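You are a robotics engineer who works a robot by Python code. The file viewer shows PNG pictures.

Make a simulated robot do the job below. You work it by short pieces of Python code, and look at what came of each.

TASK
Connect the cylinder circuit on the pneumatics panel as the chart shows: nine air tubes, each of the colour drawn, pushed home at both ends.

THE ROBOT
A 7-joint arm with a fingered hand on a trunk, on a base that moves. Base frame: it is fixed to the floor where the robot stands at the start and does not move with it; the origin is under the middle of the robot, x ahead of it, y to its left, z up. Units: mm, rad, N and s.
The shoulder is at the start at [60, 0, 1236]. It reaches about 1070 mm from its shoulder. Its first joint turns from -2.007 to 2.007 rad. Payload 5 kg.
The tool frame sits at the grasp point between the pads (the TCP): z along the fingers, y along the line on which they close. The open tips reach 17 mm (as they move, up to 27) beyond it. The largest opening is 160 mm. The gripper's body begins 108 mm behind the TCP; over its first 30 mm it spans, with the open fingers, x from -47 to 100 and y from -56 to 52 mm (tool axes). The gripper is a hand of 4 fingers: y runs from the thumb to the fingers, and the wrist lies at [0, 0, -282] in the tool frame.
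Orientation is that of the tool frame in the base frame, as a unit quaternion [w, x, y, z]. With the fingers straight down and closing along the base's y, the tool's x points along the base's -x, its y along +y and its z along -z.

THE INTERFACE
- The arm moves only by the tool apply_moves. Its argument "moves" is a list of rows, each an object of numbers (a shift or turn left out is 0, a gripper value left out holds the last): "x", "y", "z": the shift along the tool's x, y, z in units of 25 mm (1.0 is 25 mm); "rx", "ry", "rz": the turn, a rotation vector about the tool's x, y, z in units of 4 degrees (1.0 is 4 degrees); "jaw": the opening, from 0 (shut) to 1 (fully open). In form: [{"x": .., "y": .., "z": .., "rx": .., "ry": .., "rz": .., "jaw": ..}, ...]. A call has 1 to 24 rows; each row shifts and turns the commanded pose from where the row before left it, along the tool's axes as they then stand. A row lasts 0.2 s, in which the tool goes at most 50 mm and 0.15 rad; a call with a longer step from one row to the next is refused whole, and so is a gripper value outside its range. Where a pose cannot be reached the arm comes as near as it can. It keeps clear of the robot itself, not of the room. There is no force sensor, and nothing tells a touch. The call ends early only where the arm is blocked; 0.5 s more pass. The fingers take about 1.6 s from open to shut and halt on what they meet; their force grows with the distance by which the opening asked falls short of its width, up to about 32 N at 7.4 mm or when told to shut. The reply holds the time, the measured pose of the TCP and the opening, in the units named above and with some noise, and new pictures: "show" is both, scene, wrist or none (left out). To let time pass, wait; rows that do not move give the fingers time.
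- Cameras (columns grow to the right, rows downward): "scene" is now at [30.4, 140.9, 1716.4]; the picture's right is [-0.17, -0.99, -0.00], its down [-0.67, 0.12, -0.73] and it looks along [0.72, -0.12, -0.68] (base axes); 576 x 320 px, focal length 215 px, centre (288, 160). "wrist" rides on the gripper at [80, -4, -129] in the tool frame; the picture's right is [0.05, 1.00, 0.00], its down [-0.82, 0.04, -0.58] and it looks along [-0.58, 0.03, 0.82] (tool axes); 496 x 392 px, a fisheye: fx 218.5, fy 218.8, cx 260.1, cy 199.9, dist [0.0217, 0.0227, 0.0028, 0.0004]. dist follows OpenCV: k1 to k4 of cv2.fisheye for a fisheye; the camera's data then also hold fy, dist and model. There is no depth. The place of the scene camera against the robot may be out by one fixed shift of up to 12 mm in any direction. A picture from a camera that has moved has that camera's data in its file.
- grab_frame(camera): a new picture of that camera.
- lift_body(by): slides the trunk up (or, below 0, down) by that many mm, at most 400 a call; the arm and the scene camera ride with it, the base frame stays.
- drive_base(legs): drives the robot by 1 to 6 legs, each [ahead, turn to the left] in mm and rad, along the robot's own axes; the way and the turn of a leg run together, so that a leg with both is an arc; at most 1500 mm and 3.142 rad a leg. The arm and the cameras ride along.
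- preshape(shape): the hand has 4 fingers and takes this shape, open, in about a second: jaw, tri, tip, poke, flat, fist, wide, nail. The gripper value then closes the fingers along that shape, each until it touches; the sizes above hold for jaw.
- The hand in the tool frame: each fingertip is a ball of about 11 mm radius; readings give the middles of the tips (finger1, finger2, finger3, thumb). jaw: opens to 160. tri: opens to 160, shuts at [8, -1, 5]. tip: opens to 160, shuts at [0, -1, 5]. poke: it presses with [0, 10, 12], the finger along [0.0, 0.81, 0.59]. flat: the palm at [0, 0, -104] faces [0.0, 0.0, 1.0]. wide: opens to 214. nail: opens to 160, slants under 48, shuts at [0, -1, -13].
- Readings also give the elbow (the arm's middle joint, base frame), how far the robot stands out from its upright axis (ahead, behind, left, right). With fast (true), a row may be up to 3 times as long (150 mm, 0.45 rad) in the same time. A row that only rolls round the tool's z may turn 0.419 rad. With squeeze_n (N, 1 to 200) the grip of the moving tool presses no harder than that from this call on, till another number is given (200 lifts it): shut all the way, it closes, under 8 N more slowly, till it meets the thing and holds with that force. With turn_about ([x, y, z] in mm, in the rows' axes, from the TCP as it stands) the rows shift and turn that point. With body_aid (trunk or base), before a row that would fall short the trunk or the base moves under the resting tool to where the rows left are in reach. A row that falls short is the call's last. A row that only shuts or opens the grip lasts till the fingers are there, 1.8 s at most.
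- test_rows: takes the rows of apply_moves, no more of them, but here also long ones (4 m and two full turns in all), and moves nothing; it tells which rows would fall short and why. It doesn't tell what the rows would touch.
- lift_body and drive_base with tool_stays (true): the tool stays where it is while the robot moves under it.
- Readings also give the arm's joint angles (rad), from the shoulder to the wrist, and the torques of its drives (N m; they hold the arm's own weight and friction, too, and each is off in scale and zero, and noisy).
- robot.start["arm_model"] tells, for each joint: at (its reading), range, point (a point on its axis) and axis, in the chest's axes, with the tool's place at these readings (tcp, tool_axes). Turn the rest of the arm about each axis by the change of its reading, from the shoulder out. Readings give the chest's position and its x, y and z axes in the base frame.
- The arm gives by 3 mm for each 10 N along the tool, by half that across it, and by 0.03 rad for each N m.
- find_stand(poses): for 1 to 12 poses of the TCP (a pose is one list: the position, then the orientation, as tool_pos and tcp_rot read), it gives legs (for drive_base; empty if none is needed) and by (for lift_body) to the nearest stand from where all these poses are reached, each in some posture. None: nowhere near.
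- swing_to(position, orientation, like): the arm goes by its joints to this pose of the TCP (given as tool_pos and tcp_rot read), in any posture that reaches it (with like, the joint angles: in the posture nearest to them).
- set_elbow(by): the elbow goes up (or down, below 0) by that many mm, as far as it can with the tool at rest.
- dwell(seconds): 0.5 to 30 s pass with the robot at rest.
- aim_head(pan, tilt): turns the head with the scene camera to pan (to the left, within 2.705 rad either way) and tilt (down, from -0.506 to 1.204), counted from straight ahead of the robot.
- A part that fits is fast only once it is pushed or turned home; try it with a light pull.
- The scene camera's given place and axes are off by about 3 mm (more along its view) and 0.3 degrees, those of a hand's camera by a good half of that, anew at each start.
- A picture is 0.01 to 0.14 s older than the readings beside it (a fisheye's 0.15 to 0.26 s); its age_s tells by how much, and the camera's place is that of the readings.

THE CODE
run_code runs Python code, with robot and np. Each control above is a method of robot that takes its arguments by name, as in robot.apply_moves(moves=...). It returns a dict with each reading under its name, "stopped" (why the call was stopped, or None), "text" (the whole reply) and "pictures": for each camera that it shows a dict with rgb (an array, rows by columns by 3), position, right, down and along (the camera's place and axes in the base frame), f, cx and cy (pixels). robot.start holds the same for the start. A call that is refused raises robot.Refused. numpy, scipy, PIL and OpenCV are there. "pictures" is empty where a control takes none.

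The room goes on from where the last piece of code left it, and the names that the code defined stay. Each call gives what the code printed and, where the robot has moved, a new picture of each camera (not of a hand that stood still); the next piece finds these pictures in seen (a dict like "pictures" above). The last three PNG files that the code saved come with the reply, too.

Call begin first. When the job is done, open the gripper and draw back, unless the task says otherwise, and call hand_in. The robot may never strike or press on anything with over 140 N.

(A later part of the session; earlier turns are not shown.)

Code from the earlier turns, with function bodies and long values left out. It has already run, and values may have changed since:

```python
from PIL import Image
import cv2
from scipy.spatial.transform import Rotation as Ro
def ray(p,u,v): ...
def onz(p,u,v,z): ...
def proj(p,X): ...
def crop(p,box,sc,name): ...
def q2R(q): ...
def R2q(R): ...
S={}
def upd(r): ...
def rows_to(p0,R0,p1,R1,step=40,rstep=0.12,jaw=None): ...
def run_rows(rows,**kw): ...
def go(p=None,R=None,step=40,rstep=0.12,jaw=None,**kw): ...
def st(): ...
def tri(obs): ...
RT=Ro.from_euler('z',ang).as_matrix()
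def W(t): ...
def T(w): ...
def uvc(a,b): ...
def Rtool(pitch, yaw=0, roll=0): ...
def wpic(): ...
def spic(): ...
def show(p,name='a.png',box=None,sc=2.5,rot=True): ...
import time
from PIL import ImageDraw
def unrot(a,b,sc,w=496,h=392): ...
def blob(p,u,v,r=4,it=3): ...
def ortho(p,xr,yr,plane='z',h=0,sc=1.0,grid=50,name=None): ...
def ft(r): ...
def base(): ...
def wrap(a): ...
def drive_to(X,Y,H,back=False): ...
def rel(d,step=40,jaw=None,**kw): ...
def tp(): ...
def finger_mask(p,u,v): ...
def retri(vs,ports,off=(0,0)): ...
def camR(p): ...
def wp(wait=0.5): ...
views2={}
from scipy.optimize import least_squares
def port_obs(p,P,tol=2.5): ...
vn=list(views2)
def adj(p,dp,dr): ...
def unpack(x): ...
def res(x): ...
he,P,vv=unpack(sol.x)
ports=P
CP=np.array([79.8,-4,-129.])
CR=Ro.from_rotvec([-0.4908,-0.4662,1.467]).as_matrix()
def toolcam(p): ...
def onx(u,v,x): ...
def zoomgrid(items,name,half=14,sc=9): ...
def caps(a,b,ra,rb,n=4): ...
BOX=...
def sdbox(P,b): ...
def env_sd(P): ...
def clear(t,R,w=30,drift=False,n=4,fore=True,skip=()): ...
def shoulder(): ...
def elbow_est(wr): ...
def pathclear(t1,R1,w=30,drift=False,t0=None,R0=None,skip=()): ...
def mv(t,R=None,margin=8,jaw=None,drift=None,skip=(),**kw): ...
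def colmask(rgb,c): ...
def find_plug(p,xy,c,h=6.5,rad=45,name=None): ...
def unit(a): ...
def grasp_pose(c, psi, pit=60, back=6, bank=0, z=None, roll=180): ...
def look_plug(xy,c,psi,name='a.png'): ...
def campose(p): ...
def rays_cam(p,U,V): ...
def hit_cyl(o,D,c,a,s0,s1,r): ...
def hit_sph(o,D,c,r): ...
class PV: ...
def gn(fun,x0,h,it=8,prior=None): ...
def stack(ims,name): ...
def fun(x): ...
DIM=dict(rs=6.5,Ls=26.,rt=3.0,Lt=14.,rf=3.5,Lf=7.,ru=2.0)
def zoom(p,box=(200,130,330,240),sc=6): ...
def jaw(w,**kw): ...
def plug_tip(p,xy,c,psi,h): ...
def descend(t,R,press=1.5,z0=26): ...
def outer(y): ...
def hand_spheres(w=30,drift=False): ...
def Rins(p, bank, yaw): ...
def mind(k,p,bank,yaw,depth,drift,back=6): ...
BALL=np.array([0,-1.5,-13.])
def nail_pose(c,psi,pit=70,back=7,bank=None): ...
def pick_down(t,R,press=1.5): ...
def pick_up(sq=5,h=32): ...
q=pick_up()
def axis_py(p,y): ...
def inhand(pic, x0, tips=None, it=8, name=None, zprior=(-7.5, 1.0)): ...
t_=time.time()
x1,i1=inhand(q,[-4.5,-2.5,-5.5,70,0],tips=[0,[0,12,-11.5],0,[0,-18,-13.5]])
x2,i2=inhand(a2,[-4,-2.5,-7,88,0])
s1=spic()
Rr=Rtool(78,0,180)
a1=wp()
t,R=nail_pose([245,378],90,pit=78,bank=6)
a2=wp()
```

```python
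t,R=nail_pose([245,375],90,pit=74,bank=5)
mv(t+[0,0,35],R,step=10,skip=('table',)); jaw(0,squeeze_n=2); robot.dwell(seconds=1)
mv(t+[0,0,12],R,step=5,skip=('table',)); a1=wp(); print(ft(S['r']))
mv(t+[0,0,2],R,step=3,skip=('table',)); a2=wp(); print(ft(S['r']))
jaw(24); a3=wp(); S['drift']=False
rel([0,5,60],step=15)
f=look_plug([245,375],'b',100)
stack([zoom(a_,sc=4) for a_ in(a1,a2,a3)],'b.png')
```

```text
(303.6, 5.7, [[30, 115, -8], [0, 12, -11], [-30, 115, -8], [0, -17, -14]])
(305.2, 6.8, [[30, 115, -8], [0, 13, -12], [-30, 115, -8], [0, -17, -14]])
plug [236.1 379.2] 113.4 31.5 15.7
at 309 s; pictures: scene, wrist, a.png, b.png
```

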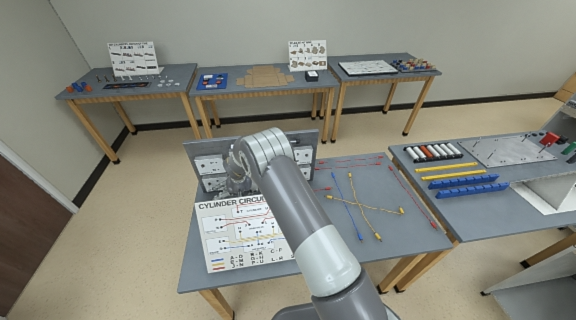

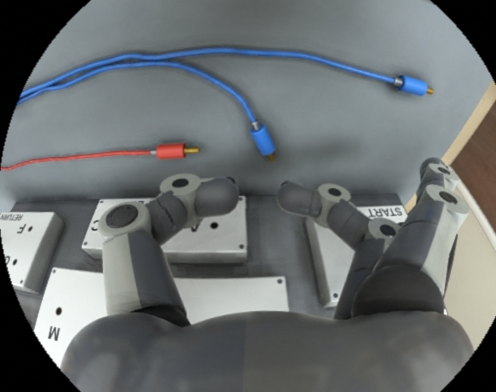

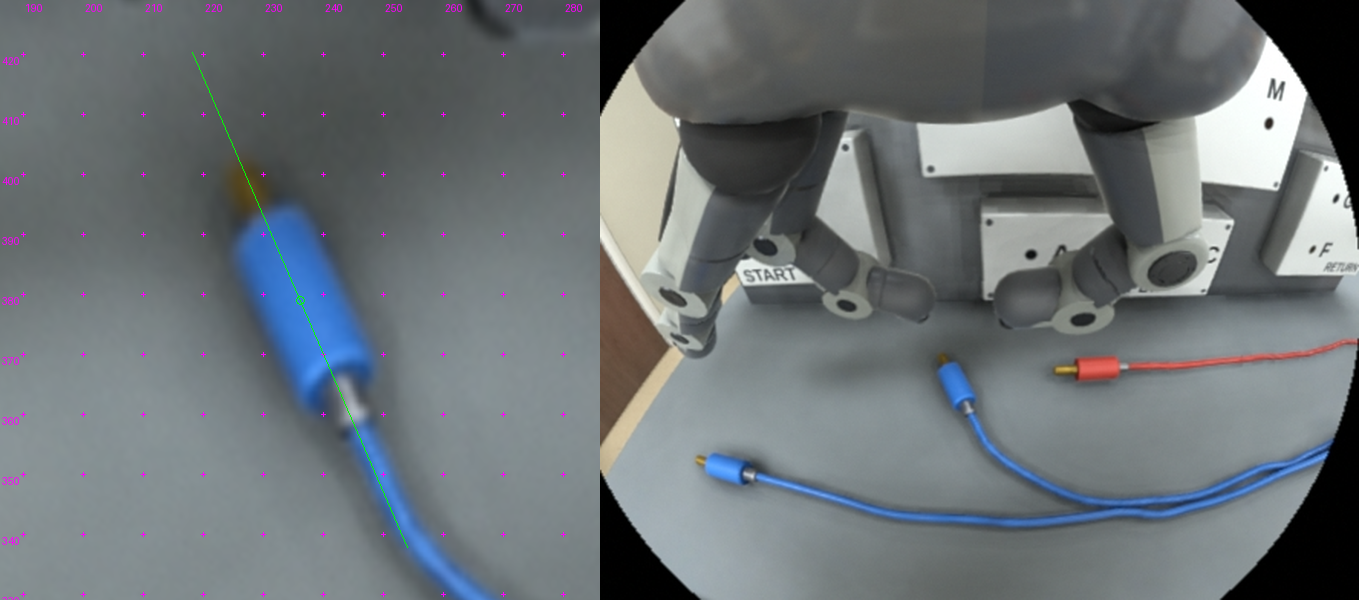

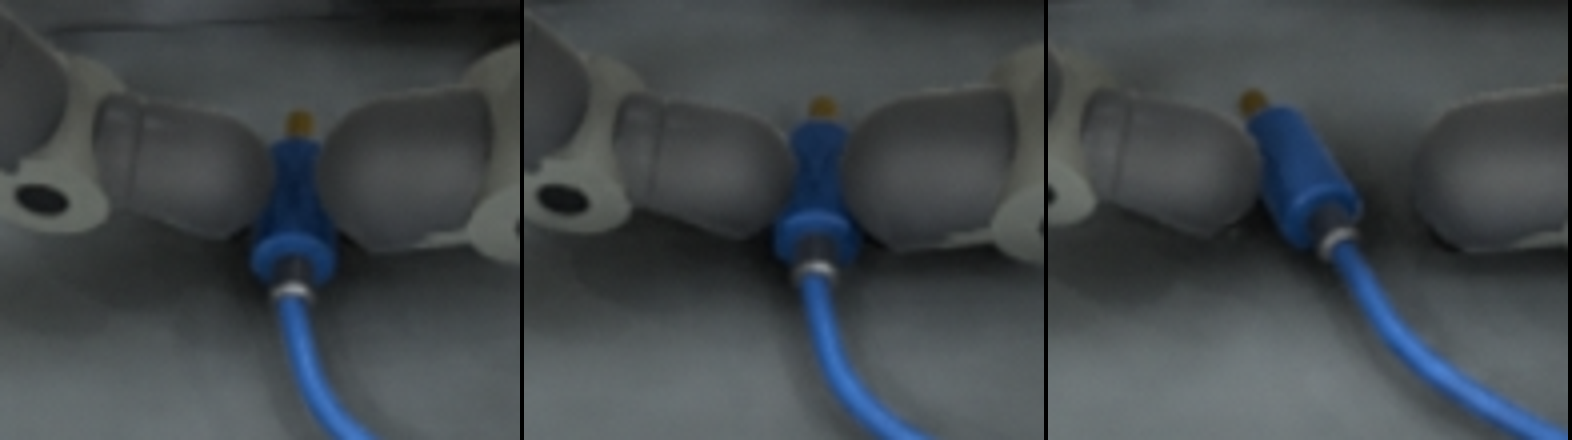

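```python
t,R=nail_pose(f['c']-0.7*unit(f['ang'])[:2],115,pit=69,back=6.5)
r=robot.test_rows(moves=rows_to(S['p'],S['R'],W(t+[0,0,40]),R)); print({k:v for k,v in r.items()}); st()
p=pick_down(t,R); q=pick_up(h=24); S['drift']='both'
jaw(0,squeeze_n=15); q2=wp(1.5); print(ft(S['r']))
stack([zoom(a_,sc=4) for a_ in(p,q,q2)],'b.png')
```

```text
{'stopped': None, 'text': 'every row is in reach\nfingertips at the last pose, as now bent (base frame): [[796.0, -56.0, 854.0], [856.0, 31.0, 854.0], [761.0, -12.0, 876.0], [893.0, 61.0, 852.0]]', 'every row is in reach': '', 'fingertips at the last pose, as now bent (base frame)': [[796.0, -56.0, 854.0], [856.0, 31.0, 854.0], [761.0, -12.0, 876.0], [893.0, 61.0, 852.0]], 'pictures': {}}
time 309.2 | tool_pos [877.5, 52.9, 863.8] | tcp_rot [-0.053, 0.778, -0.611, -0.136] | width 24.1 | joint angles [-0.408, 1.018, 0.0, 1.41, -0.213, 0.49, -1.206] | elbow [1089.9, -247.8, 1404.7] | robot x, y, heading [1322.7, -581.2, 1.812] | stands out [761.0, 302.0, 414.0, 345.0] | trunk travel left (down, up) [-844.0, 146.0] | 
down [-1.2 -1.4  0.7] [-1.  -0.6 -0.8] [-5.0, -30.11, 3.13, -8.38, 0.55, -0.85, -0.01]
(314.9, 7.8, [[30, 118, -10], [0, 11, -12], [-31, 115, -7], [0, -18, -15]])
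(317.1, 5.9, [[30, 110, -4], [0, 12, -12], [-30, 110, -4], [-1, -18, -15]])
(319.3, 5.3, [[30, 95, 4], [0, 12, -12], [-30, 95, 5], [-1, -18, -15]])
at 319 s; pictures: scene, wrist, b.png
```

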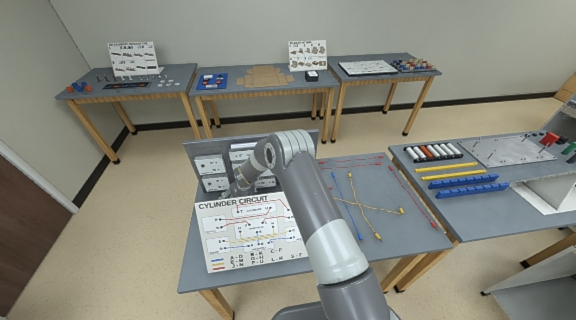

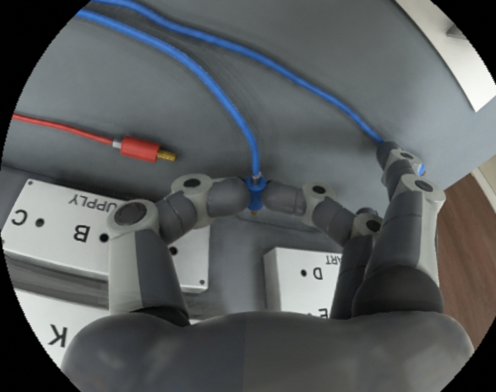

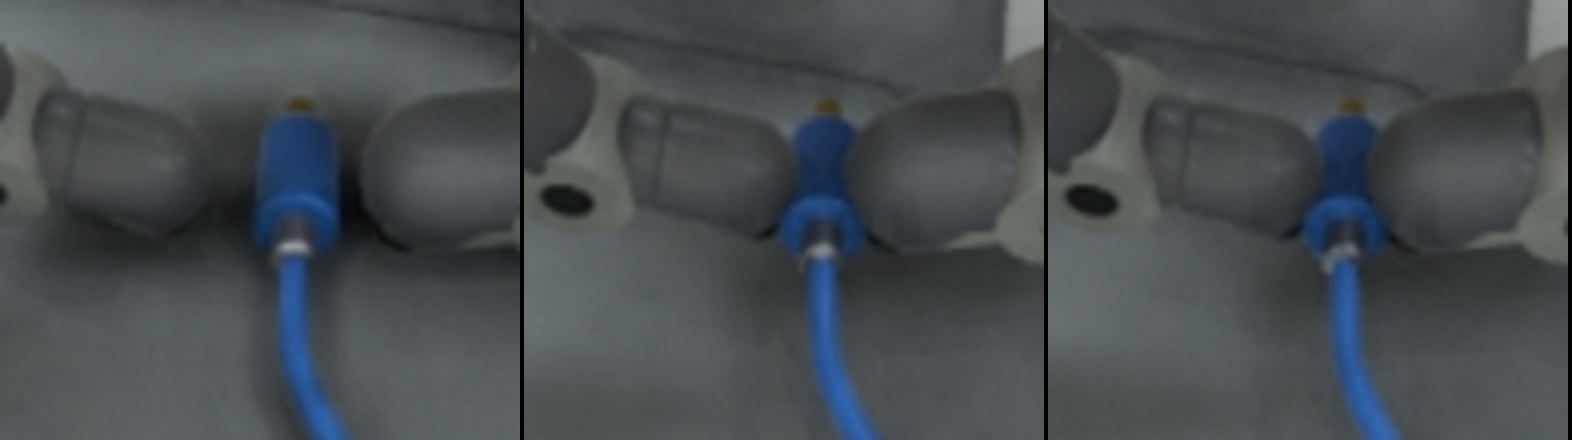

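```python
from scipy.ndimage import map_coordinates, gaussian_filter1d
def plug_frame(x):
    # x: back, y, h, pitch, yaw  -> sleeve centre, axis, down normal (tool frame)
    a=axis_py(x[3],x[4]); p=np.radians(x[3]); n=np.array([np.cos(p),0,np.sin(p)])
    return np.array([0,x[1],-13.])+a*x[0]+n*x[2],a,n
def edge_pts(x):
    c,a,n=plug_frame(x); out=[]
    for s_,r_,b in((25.3,1.3,1.7),(11.5,5.,1.5),(-13,3.5,0),(-20,2.,0)):
        q=c+a*s_-n*r_; d=q-CP; d/=np.linalg.norm(d); up=-n-d*(-n@d); up/=np.linalg.norm(up); out.append(q+up*b)
    return np.array(out)
def draw_plug(pic,x,box=(232,160,280,240),sc=9,extra=()):
    tc=toolcam(pic); im=Image.fromarray(pic['rgb']).crop(box).resize(((box[2]-box[0])*sc,(box[3]-box[1])*sc),Image.BICUBIC)
    arr=np.array(im).astype(float); arr=255*(arr/255)**0.7; raw=arr.astype(np.uint8); im=Image.fromarray(raw.copy()); d=ImageDraw.Draw(im)
    f=lambda uv:[tuple(z) for z in (np.atleast_2d(uv)-box[:2]+0.5)*sc]
    c,a,n=plug_frame(x); b=np.cross(a,n); th=np.linspace(0,2*np.pi,40)[:,None]
    for s_,r_ in((25.3,3),(27,1.3),(11.5,6.5),(-11.5,6.5),(-13,3.5),(-20,3.5),(-20,2)):
        d.line(f(proj(tc,c+a*s_+r_*(np.cos(th)*n+np.sin(th)*b))),fill=(0,255,0))
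    for uv in extra:
        u,v=f(uv)[0]; d.line([u-12,v,u+12,v],fill=(255,0,255)); d.line([u,v-4,u,v+4],fill=(255,0,255))
    return np.hstack([np.array(im)[::-1,::-1],raw[::-1,::-1]])
def measure(pic,x0,col,win=2.5,hsig=0.3,verbose=True):
    tc=toolcam(pic); I=pic['rgb'].astype(float); x=np.array(x0,float)
    def samp(UV): return np.stack([map_coordinates(I[...,k],[UV[...,1],UV[...,0]],order=3,mode='nearest') for k in range(3)],-1)
    def feat(C): return np.concatenate([C/(C.sum(-1,keepdims=True)+15)*3,0.35*np.log(C.sum(-1,keepdims=True)+15)],-1)
    for it in range(2):
        E=proj(tc,edge_pts(x)); dr=E[0]-E[3]; dr/=np.linalg.norm(dr); lat=np.array([dr[1],-dr[0]]); obs=[];ss=np.arange(-5,5.01,0.1)
        for i,e in enumerate(E):
            offs=np.array([-1,0,1.])*(1.0 if i<3 else 0.7)
            C=samp(e+ss[:,None,None]*dr+offs[None,:,None]*lat).mean(1); F=feat(C)
            if i>0: F=F*[1,1,1,0.3 if col!='y' or i>1 else 1]
            g=np.linalg.norm(gaussian_filter1d(F,5,axis=0,order=1),axis=1)*(np.abs(ss)<=(win if it==0 else 1.5)); j=g.argmax(); obs.append(e+ss[j]*dr)
        c,a,n=plug_frame(x); lob=[]
        for q,hw in((c+a*24-n*1,4.4),(c-a*12,9.7)):
            e=proj(tc,q); tt=np.arange(-15,15.01,0.1); F=feat(samp(e+tt[:,None,None]*lat+np.array([-.5,0,.5])[None,:,None]*dr).mean(1))
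            g=np.linalg.norm(gaussian_filter1d(F,5,axis=0,order=1),axis=1)
            l=tt[(g*(np.abs(tt+hw)<2)).argmax()]; r_=tt[(g*(np.abs(tt-hw)<2)).argmax()]; lob.append((e+lat*(l+r_)/2,r_-l))
        def rs(z):
            c,a,n=plug_frame(z)
            return np.r_[((proj(tc,edge_pts(z))-obs)@dr)/0.3,(proj(tc,c+a*24-n*1)-lob[0][0])@lat/0.25,(proj(tc,c-a*12)-lob[1][0])@lat/0.3,(z[2]-x0[2])/hsig,z[4]/3]
        so=least_squares(rs,x,loss='soft_l1'); x=so.x
    if verbose: print('plug in hand',np.round(x,1),'res',np.round(so.fun[:6],1),'w',round(lob[0][1],1),round(lob[1][1],1))
    return x,draw_plug(pic,x,extra=obs+[l[0] for l in lob])
def hand_for(k,x,R,gap,off=(0,0)):
    c,a,n=plug_frame(x); return ports[k]+[off[0],-gap,off[1]]-RT.T@R@(c+a*27)
x,im0=measure(q2,[6.5,-3,7,69,0],'b')
R=Rins(x[3],10,8); print(hand_for('A',x,R,20))
rel([0,0,35],step=10,); mv(hand_for('A',x,R,22),R,step=10,rstep=0.06,margin=5,drift=True)
a1=wp(1.0); x,im1=measure(a1,x,'b'); stack([im0,im1],'b.png'); show(a1,sc=2); print(ft(S['r']))
```

```text
plug in hand [ 3.6 -3.4  7.  69.8 -0.4] res [ 1.  -4.1 -0.7  1.2  0.  -0. ] w 6.3 22.6
[280.682 392.623  49.061]
plug in hand [ 3.7 -3.8  6.9 69.4  0.7] res [ 0.7 -3.   0.6 -0.1 -0.   0. ] w 6.4 21.3
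(323.3, 4.8, [[30, 95, 4], [0, 12, -12], [-30, 95, 5], [-1, -18, -15]])
at 324 s; pictures: scene, wrist, b.png, a.png
```

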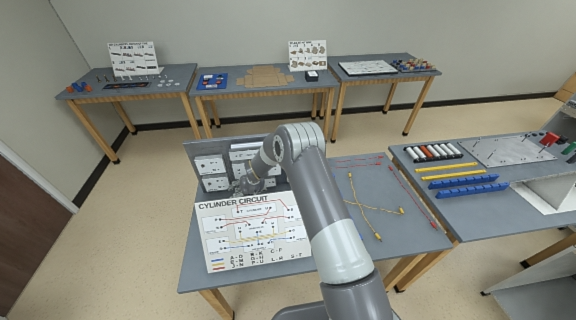

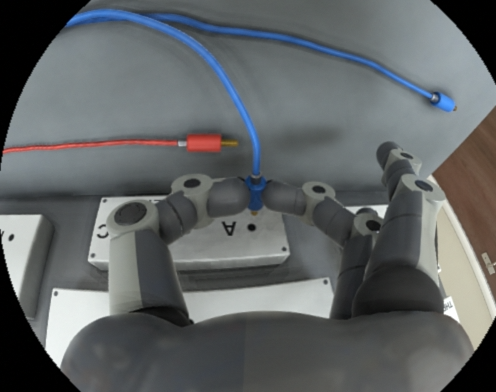

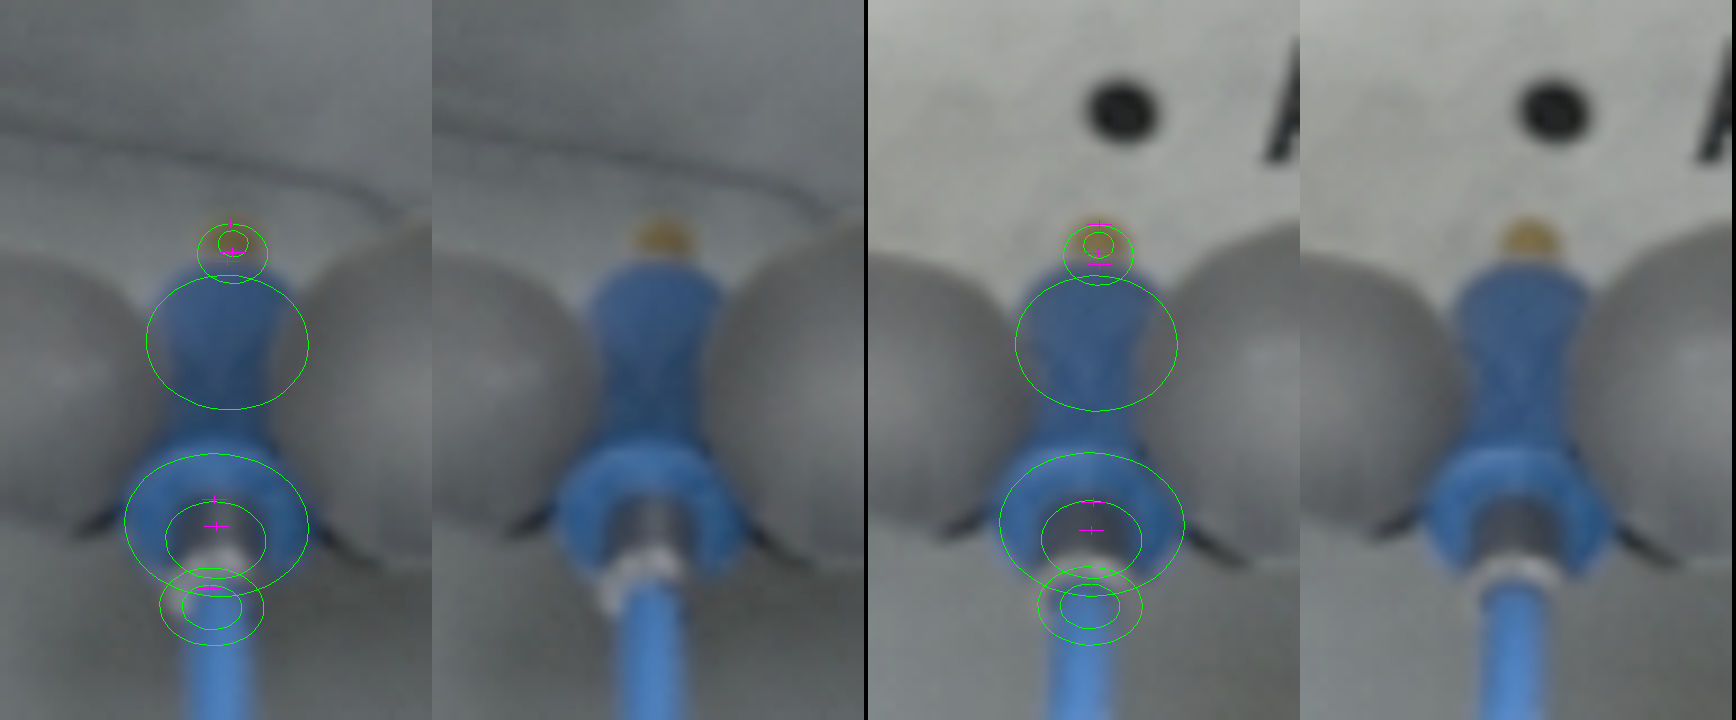

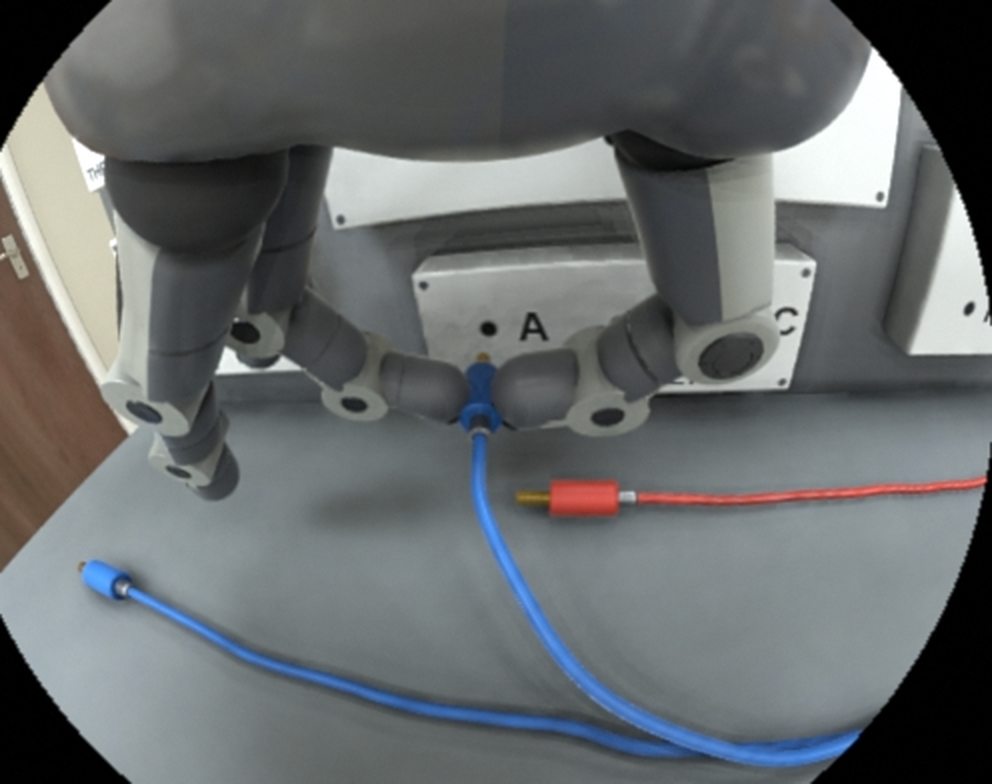

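```python
AV={n:adj(views2[n],he[:3]+v[:3],he[3:]+v[3:]) for n,v in zip(vn,vv)}
def ony(p,u,v,Y=439.02):
    o,d=ray(p,u,v); o=T(o); d=RT.T@d; return o+d*(Y-o[1])/d[1]
def dot_find(p,X,rad,tol,con=12):
    # dark dot of radius rad (mm) at X on the panel: matched filter in the rectified picture
    sc=4; h=tol+rad+2.6
    im=np.array(ortho(p,(X[0]-h,X[0]+h+.01),(X[2]-h,X[2]+h+.01),plane='y',h=439.02,sc=sc,grid=0)).astype(np.float32)
    g=im.mean(2); n=int((rad+2.2)*sc); yy,xx=np.mgrid[-n:n+1,-n:n+1]/sc; rr=np.hypot(xx,yy)
    tpl=cv2.GaussianBlur((rr>rad).astype(np.float32),(0,0),0.7*sc); mask=(rr<=rad+2.2).astype(np.float32)
    M=np.nan_to_num(cv2.matchTemplate(g,tpl,cv2.TM_CCOEFF_NORMED,mask=mask)); j,i=np.unravel_index(M.argmax(),M.shape)
    if M[j,i]<0.8 or not(0<i<M.shape[1]-1 and 0<j<M.shape[0]-1): return None
    patch=g[j:j+2*n+1,i:i+2*n+1]; ring=patch[(rr>rad+1.4)&(rr<=rad+2.2)]
    if np.median(ring)-patch[n,n]<con or np.median(ring)<70: return None
    di=0.5*(M[j,i-1]-M[j,i+1])/(M[j,i-1]-2*M[j,i]+M[j,i+1]); dj=0.5*(M[j-1,i]-M[j+1,i])/(M[j-1,i]-2*M[j,i]+M[j+1,i])
    return np.array([X[0]-h+(i+di+n)/sc,439.02,X[2]+h+.01-(j+dj+n)/sc]),M[j,i]
scr={}
for m in ['start','thrL','ret','thrR','air','main','cyl']:
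    b=BOX[m]
    for i,(x_,z_) in enumerate([(b[0]+5,b[4]+5),(b[1]-5,b[4]+5),(b[0]+5,b[5]-5),(b[1]-5,b[5]-5)]):
        L=[]
        for n in 'efghbcdi':
            uv=proj(AV[n],W([x_,439,z_]))
            if not(10<uv[0]<486 and 10<uv[1]<305): continue
            o=dot_find(AV[n],[x_,439,z_],1.7,3.0)
            if o: L.append(o[0])
        if L: scr[m+str(i)]=np.median(L,0); print(m,i,len(L),np.round(np.median(L,0)[[0,2]],1),np.round(np.std(L,0)[[0,2]],1),end=' | ')
    print()
ortho(a1,(285,355),(373,403),h=6.5,sc=16,grid=10,name='a.png'); ortho(a1,(245,435),(10,125),plane='y',h=439,sc=6,grid=10,name='b.png')
```

```text
start 3 2 [180.9 127.1] [0.  0.2] | 
thrL 2 1 [ 69.8 252.9] [0. 0.] | thrL 3 5 [180.7 253.1] [0.1 0.2] | 
ret 2 3 [492.8 127.2] [0.1 0.4] | ret 3 1 [603.  127.3] [0. 0.] | 
thrR 2 4 [492.5 253.1] [0.2 0.1] | thrR 3 2 [602.8 253.1] [0.3 0.2] | 
air 2 3 [256.9  76.4] [0.2 0.1] | air 3 3 [417.4  77. ] [0.3 0.2] | 
main 2 5 [226.3 204.7] [0.2 0.4] | main 3 4 [447.2 204.6] [0.2 0.4] | 
cyl 0 2 [226.2 237.8] [0.2 0.1] | cyl 1 1 [447.6 238.4] [0. 0.] | cyl 2 5 [226.2 281.4] [0.2 0.1] | cyl 3 5 [447.4 281.6] [0.2 0.1] |
at 324 s; pictures: a.png, b.png
```

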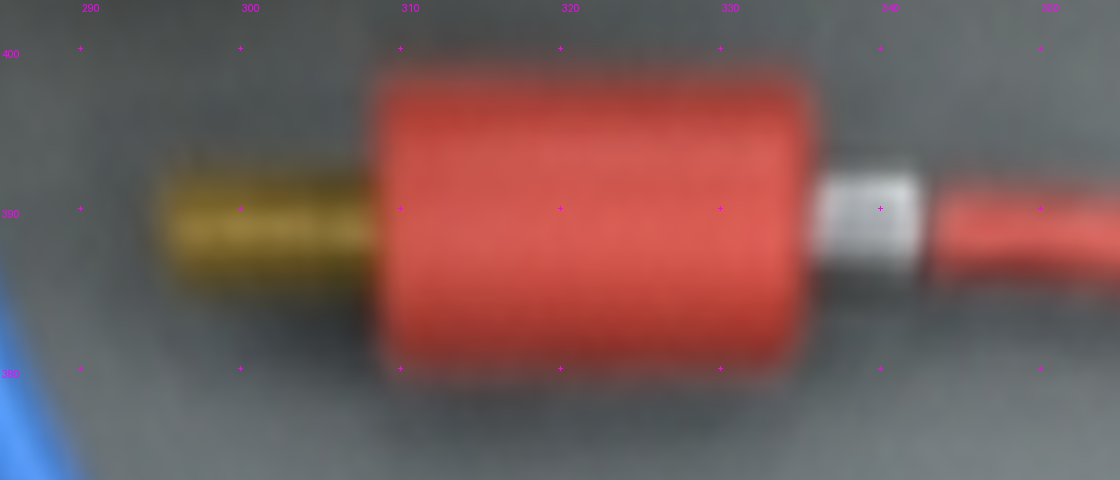

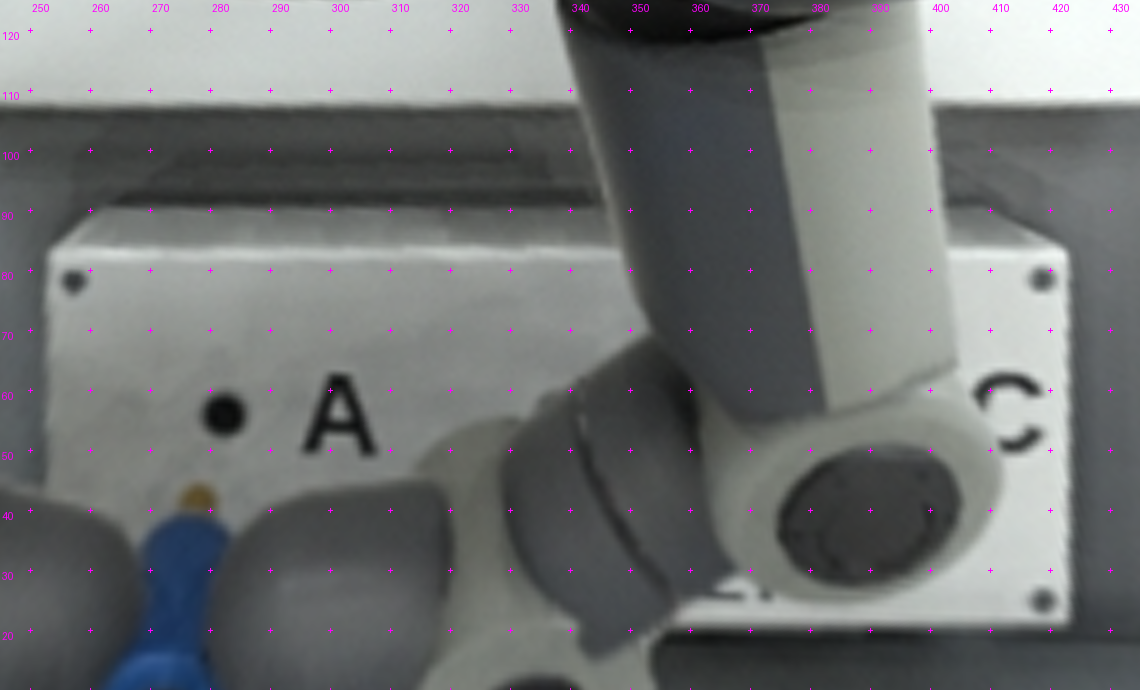

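```python
LM={k:(v.copy(),3.5,0.15) for k,v in ports.items()}
for m,xs,zs_ in [('start',(70.3,180.8),(42.0,127.2)),('thrL',(70.3,180.8),(167.2,253.1)),('ret',(492.7,603.2),(42.0,127.2)),('thrR',(492.7,603.2),(167.2,253.1)),('air',(256.6,417.2),(23.1,76.7)),('main',(226.3,447.3),(108.9,204.65)),('cyl',(226.2,447.5),(238.0,281.5))]:
    for i,x_ in enumerate(xs):
        for j,z_ in enumerate(zs_): LM[f'{m}{i}{j}']=(np.array([x_,439.02,z_]),1.7,0.25 if j else 0.4)
USED=set()
def pnp(p,verbose=True,skip=()):
    q=adj(p,he[:3],he[3:]); ob=[]
    for k,(X,rad,sg) in LM.items():
        if k in USED or k in skip: continue
        uv=proj(q,W(X))
        if not(10<uv[0]<486 and 10<uv[1]<312) or np.hypot(uv[0]-260,uv[1]-200)>255 or np.linalg.norm(W(X)-q['position'])>330: continue
        o=dot_find(q,X,rad,4.0 if rad>2 else 3.5)
        if o: ob.append((k,X,proj(q,W(o[0])),sg))
    def rs(z):
        qq=adj(q,z[:3],z[3:]/1000)
        return np.concatenate([(proj(qq,W(X))-uv)/sg for k,X,uv,sg in ob]+[z[:3]/1.8,z[3:]/1.5])
    so=least_squares(rs,np.zeros(6),loss='cauchy' if len(ob)>3 else 'linear',f_scale=2); qq=adj(q,so.x[:3],so.x[3:]/1000)
    if verbose: print('pnp',np.round(T(qq['position'])-T(p['position']),1),{o[0]:round(float(np.hypot(*so.fun[2*i:2*i+2])*o[3]),1) for i,o in enumerate(ob)})
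    return qq
def pin_state(qq,x):
    c,a,n=plug_frame(x); M=camR(qq)@CR.T
    tip=T(qq['position']+M@(c+a*27-CP)); ax=RT.T@M@a
    return tip,ax
def edge_pts(x):
    c,a,n=plug_frame(x); out=[]
    for s_,r_,b in((25.3,1.3,1.7),(12.2,5.7,1.0),(-13.1,3.5,0),(-20,2.,0)):
        q=c+a*s_-n*r_; d=q-CP; d/=np.linalg.norm(d); up=-n-d*(-n@d); up/=np.linalg.norm(up); out.append(q+up*b)
    return np.array(out)
def check(k,col,wait=0.5,meas=True,verbose=True):
    p=wp(wait); S['pic']=p
    if meas: S['x'],im=measure(p,S['x']*[1,1,0,1,1]+[0,0,S.get('h',7.0),0,0],col,verbose=verbose)
    else: im=draw_plug(p,S['x'])
    qq=pnp(p,verbose); S['qq']=qq; tip,ax=pin_state(qq,S['x']); e=tip-ports[k]
    print('  tip-port',np.round(e,2),'axis yaw,up',np.round(np.degrees([np.arctan2(-ax[0],ax[1]),np.arcsin(ax[2])]),1),ft(S['r'])[1:], S['r']['joint torques'])
    S['im']=im; return e,ax
S['x']=x
e,ax=check('A','b')
rel(-e+[0,-7,0],step=5); e,ax=check('A','b'); i1=S['im']
print(clear(campose(S['qq'])[0],S['R'],5,True))
rel(-e+[0,-3,0],step=5); e,ax=check('A','b'); stack([i1,S['im']],'b.png')
```

```text
plug in hand [ 3.7 -3.8  7.  69.3  0.7] res [ 0.4 -0.9  0.7 -0.3 -0.   0. ] w 6.4 21.0
pnp [-0.9  0.7 -2.1] {'A': 0.0, 'F': 0.1, 'air01': 0.5, 'air10': 0.4, 'air11': 0.1, 'main00': 1.0, 'main10': 1.5}
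  tip-port [  0.92 -21.36  -2.18] axis yaw,up [8.6 0.8] (4.8, [[30, 95, 4], [0, 12, -12], [-30, 95, 5], [-1, -18, -15]]) [-3.77, -30.99, 2.92, -9.6, 0.54, -1.02, -0.06]
plug in hand [ 3.9 -3.5  7.  71.1 -0.4] res [-0.8  1.2  1.  -1.4  0.  -0. ] w 5.9 22.7
pnp [ 0.2  1.4 -2.1] {'A': 0.2, 'start01': 0.1, 'air01': 0.4, 'air10': 0.1, 'air11': 0.6, 'main00': 1.2, 'main10': 0.9}
  tip-port [ 0.24 -6.18  1.31] axis yaw,up [7.1 2.4] (4.8, [[30, 95, 4], [0, 12, -12], [-30, 95, 5], [-1, -18, -15]]) [-4.62, -32.05, 2.81, -10.31, 0.62, -1.11, -0.13]
[(4.8, 'f3', 'start'), (17.6, 'f3', 'main'), (18.5, 'th', 'air'), (22.6, 'thtip', 'air')]
plug in hand [ 3.1 -4.1  7.  75.9 -0.8] res [-0.2  0.2  0.7 -0.6  0.  -0. ] w 7.9 21.4
pnp [-0.2  0.9 -1.3] {'start01': 0.0, 'air01': 0.2, 'air10': 0.3, 'air11': 0.2, 'main00': 1.3, 'main10': 1.4}
  tip-port [ 0.89 -3.15  2.86] axis yaw,up [6. 7.] (4.9, [[30, 95, 4], [0, 12, -12], [-30, 95, 5], [-1, -18, -15]]) [-4.45, -31.33, 2.47, -9.79, 0.39, -1.03, -0.04]
at 328 s; pictures: scene, wrist, b.png
```

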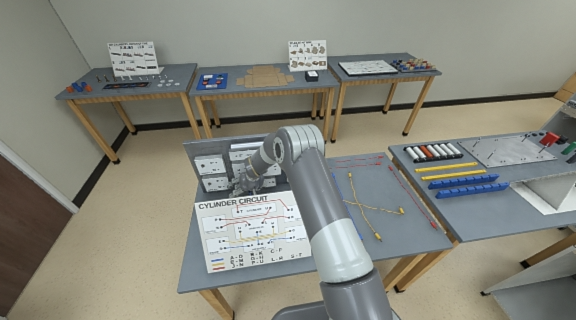

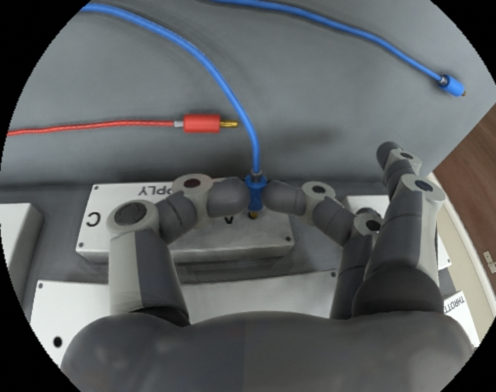

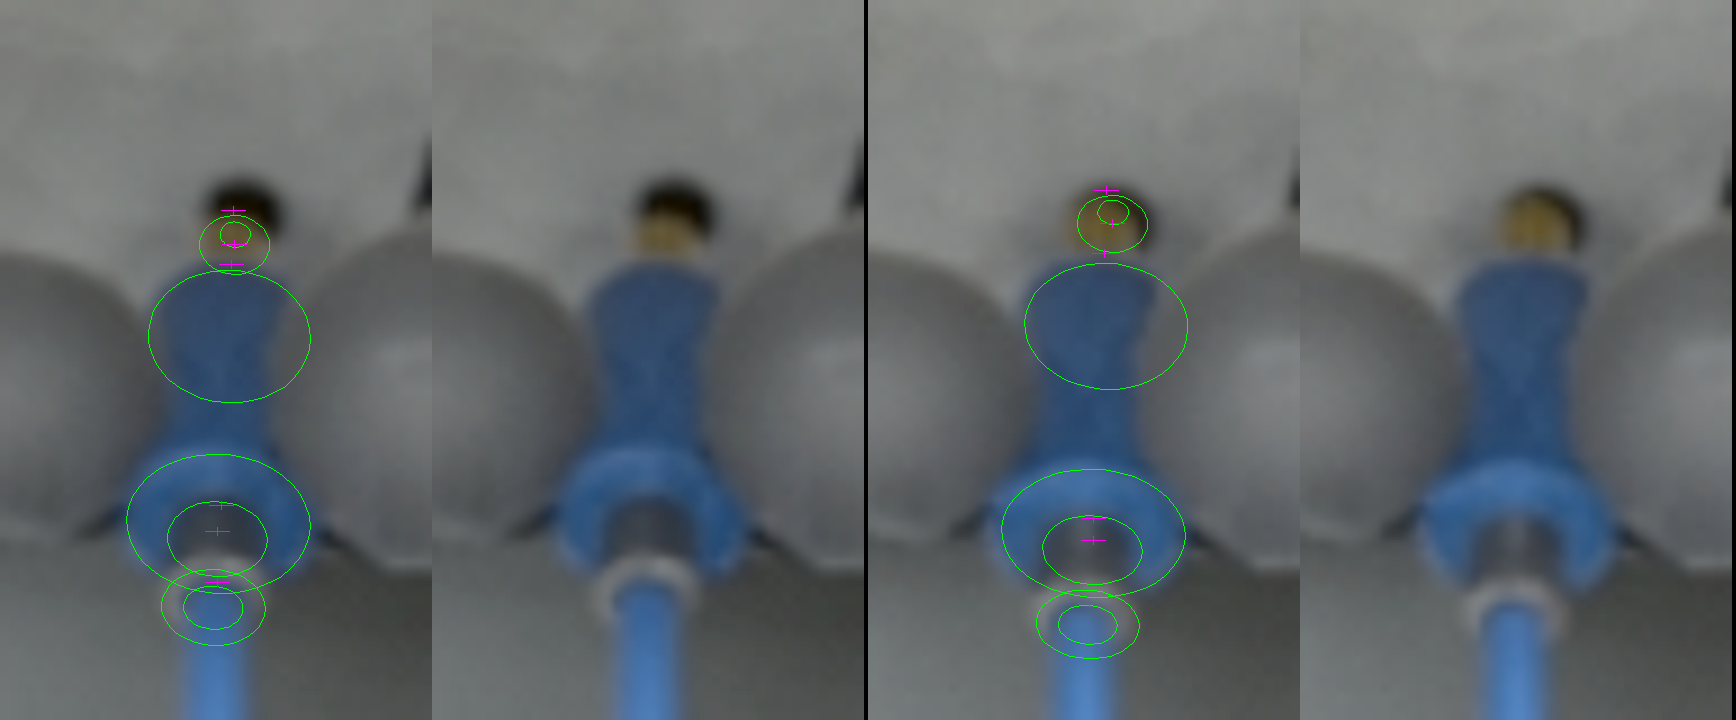

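```python
rel([0,0.5,2]); e,ax=check('A','b'); i1=S['im']; print(campose(S['qq'])[0])
rel([0,1.5,1]); e,ax=check('A','b'); stack([i1,S['im']],'b.png'); print(campose(S['qq'])[0],clear(campose(S['qq'])[0],S['R'],5,True))
```

```text
plug in hand [ 2.5 -4.   7.  73.4 -0.9] res [ 0.5 -0.8 -0.6  0.8  0.  -0. ] w 8.6 20.4
pnp [ 1.4  0.5 -1.2] {'air01': 0.4, 'air10': 0.4, 'air11': 0.2, 'main00': 0.8, 'main10': 1.4}
  tip-port [ 1.28 -3.42  2.83] axis yaw,up [6.4 4.6] (4.9, [[30, 95, 4], [0, 12, -12], [-30, 95, 5], [-1, -18, -15]]) [-5.21, -32.98, 3.0, -11.66, 0.52, -1.59, -0.11]
[280.693 409.843  50.3  ]
plug in hand [ 2.1 -3.5  7.  71.4 -0.6] res [ 0.7 -2.3  0.1  0.2  0.  -0. ] w 7.7 19.4
pnp [-1.   0.5 -2.5] {'start01': 0.1, 'air01': 0.0, 'air10': 0.3, 'air11': 0.1}
  tip-port [ 0.6  -2.92  3.09] axis yaw,up [7.  2.7] (4.4, [[30, 95, 4], [0, 12, -12], [-30, 95, 5], [-1, -18, -15]]) [-4.89, -32.66, 3.35, -10.66, 0.55, -1.47, -0.14]
[280.735 410.957  51.506] [(0.1, 'f3', 'start'), (12.8, 'f3', 'main'), (13.3, 'th', 'air'), (17.6, 'thtip', 'air')]
at 330 s; pictures: scene, wrist, b.png
```

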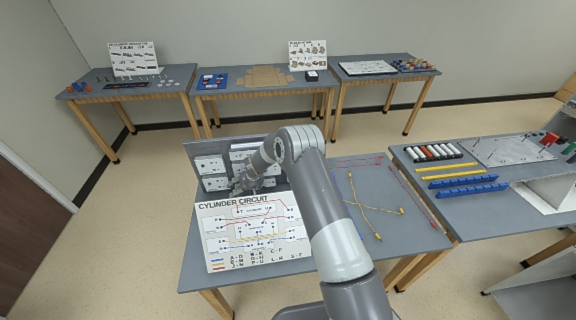

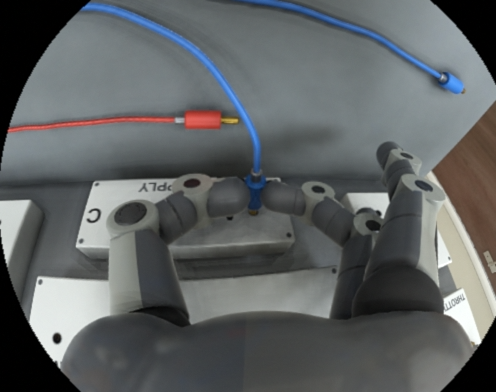

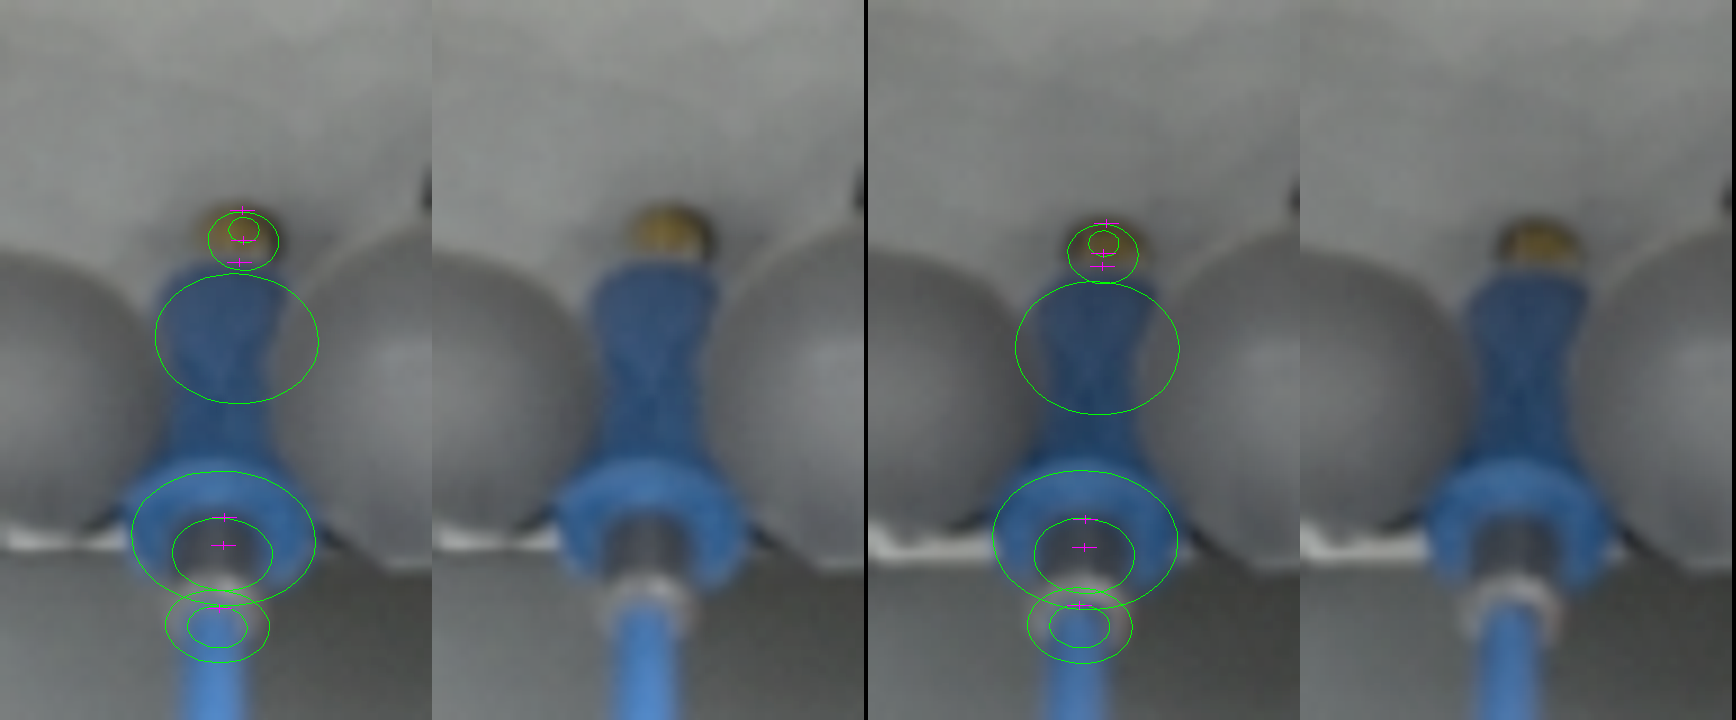

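```python
def turn(d=(0,0,0),yaw=0,pitch=0,bank=0,about=(0,-3,-5.),step=3,rstep=0.03,**kw):
    # table-frame shift and turns (yaw about Z, pitch>0 = steeper hand, bank about Y) about a tool point
    Q=RT@Ro.from_rotvec(np.radians([-pitch,bank,yaw])).as_matrix()@RT.T
    R1=Q@S['R']; pv=S['p']+S['R']@np.array(about); p1=pv+RT@np.array(d,float)-R1@np.array(about)
    return run_rows(rows_to(S['p'],S['R'],p1,R1,step,rstep),**kw)
ims=[]
for d_ in([-2,2,0.3],[-1.5,2.5,0]):
    turn(d_,yaw=2.5); e,ax=check('A','b'); ims.append(S['im']); cp,cR=campose(S['qq']); print(cp,clear(cp,cR,5,True,n=2))
stack(ims,'b.png')
```

```text
plug in hand [ 0.9 -3.8  7.  70.7 -2.7] res [ 0.9 -2.5 -0.7  1.2  0.1 -0.1] w 6.3 18.9
pnp [ 0.2  1.8 -2.3] {'air01': 0.2, 'air10': 0.3, 'air11': 0.2, 'main00': 1.0, 'main10': 1.4}
  tip-port [ 0.98 -2.54  2.74] axis yaw,up [7.1 1.4] (3.9, [[30, 95, 4], [1, 11, -11], [-30, 95, 5], [1, -18, -13]]) [-6.2, -34.11, 5.6, -11.87, 0.53, -2.14, -0.19]
[280.523 412.355  51.873] [(2.0, 'f3', 'start'), (10.2, 'th', 'air')]
plug in hand [ 0.2 -4.5  7.  72.1 -4.6] res [ 0.9 -3.7 -0.7  1.3  0.1 -0.1] w 10.6 19.9
pnp [ 1.2  0.3 -1.2] {'C': 0.1, 'air01': 0.1, 'air10': 0.3, 'air11': 0.1, 'main00': 1.3, 'main10': 1.7}
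  tip-port [ 1.52 -2.07  2.18] axis yaw,up [7.4 2.4] (3.9, [[30, 95, 4], [0, 11, -12], [-30, 95, 5], [1, -18, -13]]) [-8.04, -35.92, 8.05, -14.64, 0.76, -3.18, -0.26]
[280.407 413.02   50.951] [(5.5, 'f3', 'start'), (7.5, 'th', 'air')]
at 332 s; pictures: scene, wrist, b.png
```

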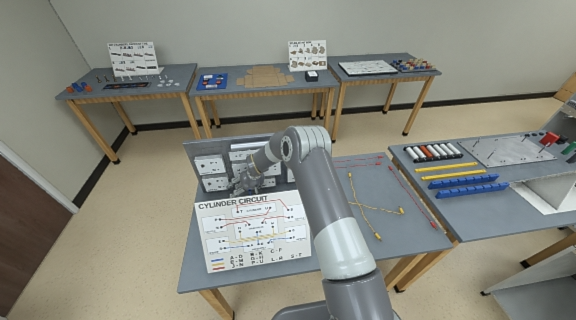

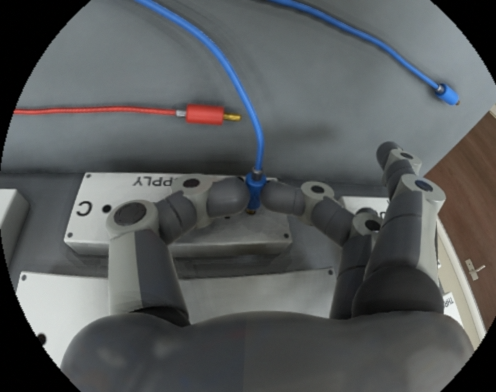

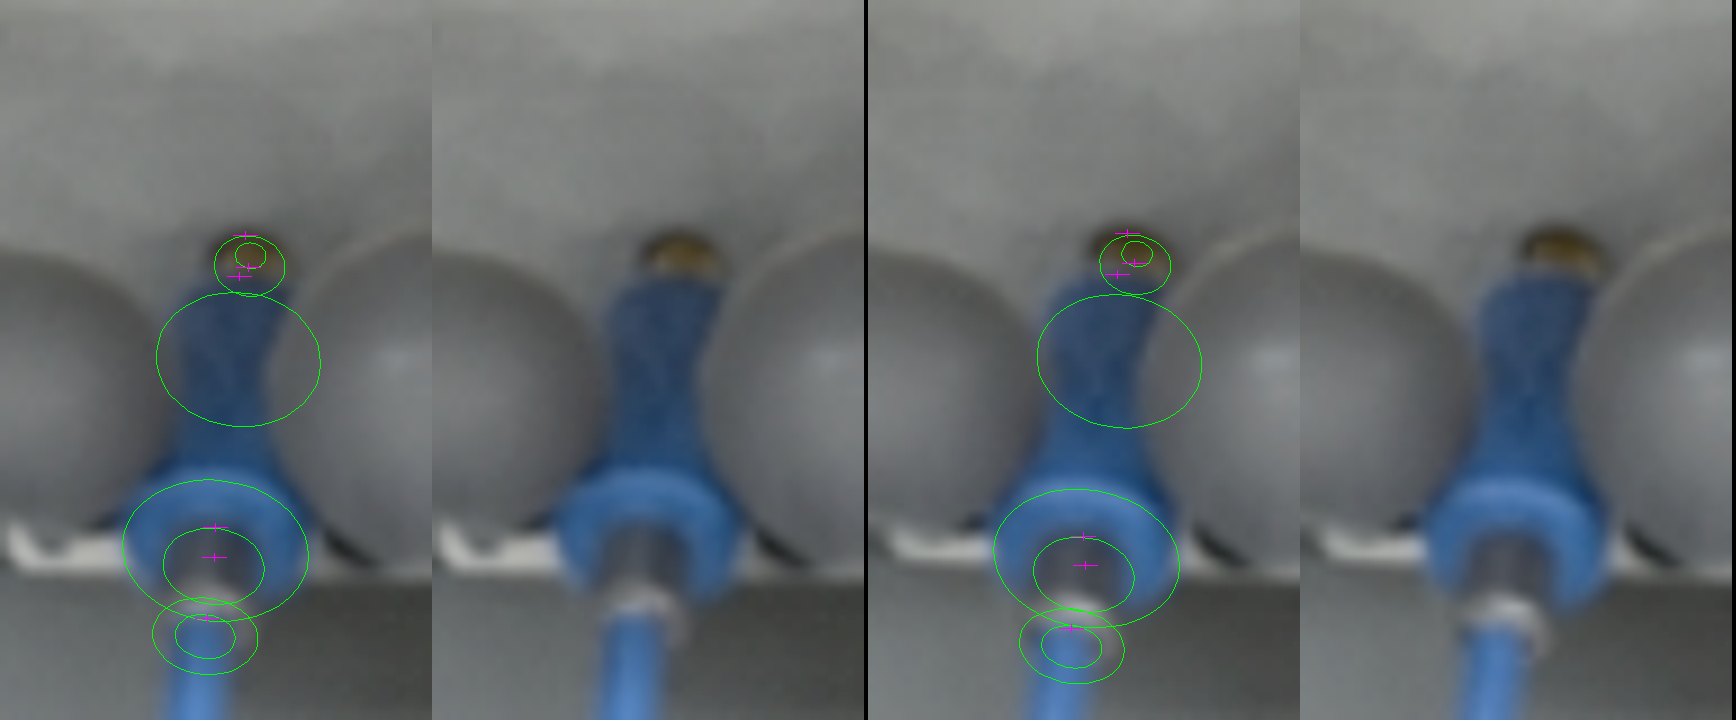

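```python
ims=[]
turn([0.5,-1.5,0]); jaw(0,squeeze_n=3); e,ax=check('A','b',wait=1.5); ims.append(S['im']); cp,cR=campose(S['qq']); print(cp,clear(cp,cR,5,109,n=2))
turn([-1.5,0.5,0],yaw=-3); e,ax=check('A','b'); ims.append(S['im']); cp,cR=campose(S['qq']); print(cp,clear(cp,cR,5,109,n=2))
stack(ims,'b.png')
```

```text
plug in hand [ -0.3  -3.9   7.   71.3 -10.3] res [ 0.6 -2.2  0.7 -0.2  0.1 -0.1] w 6.4 21.7
pnp [ 0.4  1.4 -0.9] {'C': 0.1, 'air01': 0.3, 'air10': 0.5, 'air11': 0.1, 'main00': 0.9, 'main10': 1.7}
  tip-port [ 1.2  -2.17  2.15] axis yaw,up [2.5 1. ] (4.9, [[30, 110, -3], [0, 12, -10], [-30, 109, -4], [0, -19, -13]]) [-6.18, -33.39, 4.81, -10.39, 0.67, -1.52, -0.19]
[278.263 413.432  51.559] [(6.8, 'th', 'air'), (11.5, 'palm', 'main')]
plug in hand [-2.4 -4.2  7.  72.4 -7.6] res [ 0.8 -2.4 -1.1  2.6  0.1 -0.1] w 6.2 20.7
pnp [ 0.6  1.6 -2. ] {'C': 0.1, 'start01': 0.1, 'air01': 0.1, 'air10': 0.3, 'air11': 0.1, 'main00': 1.2, 'main10': 1.5}
  tip-port [ 0.45 -2.93  2.99] axis yaw,up [1.7 2.4] (5.3, [[30, 110, -3], [0, 12, -10], [-30, 109, -4], [0, -18, -12]]) [-6.49, -33.86, 5.14, -11.65, 0.5, -1.65, -0.14]
[277.023 414.911  51.875] [(4.2, 'f3', 'start'), (7.8, 'th', 'air')]
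at 336 s; pictures: scene, wrist, b.png
```

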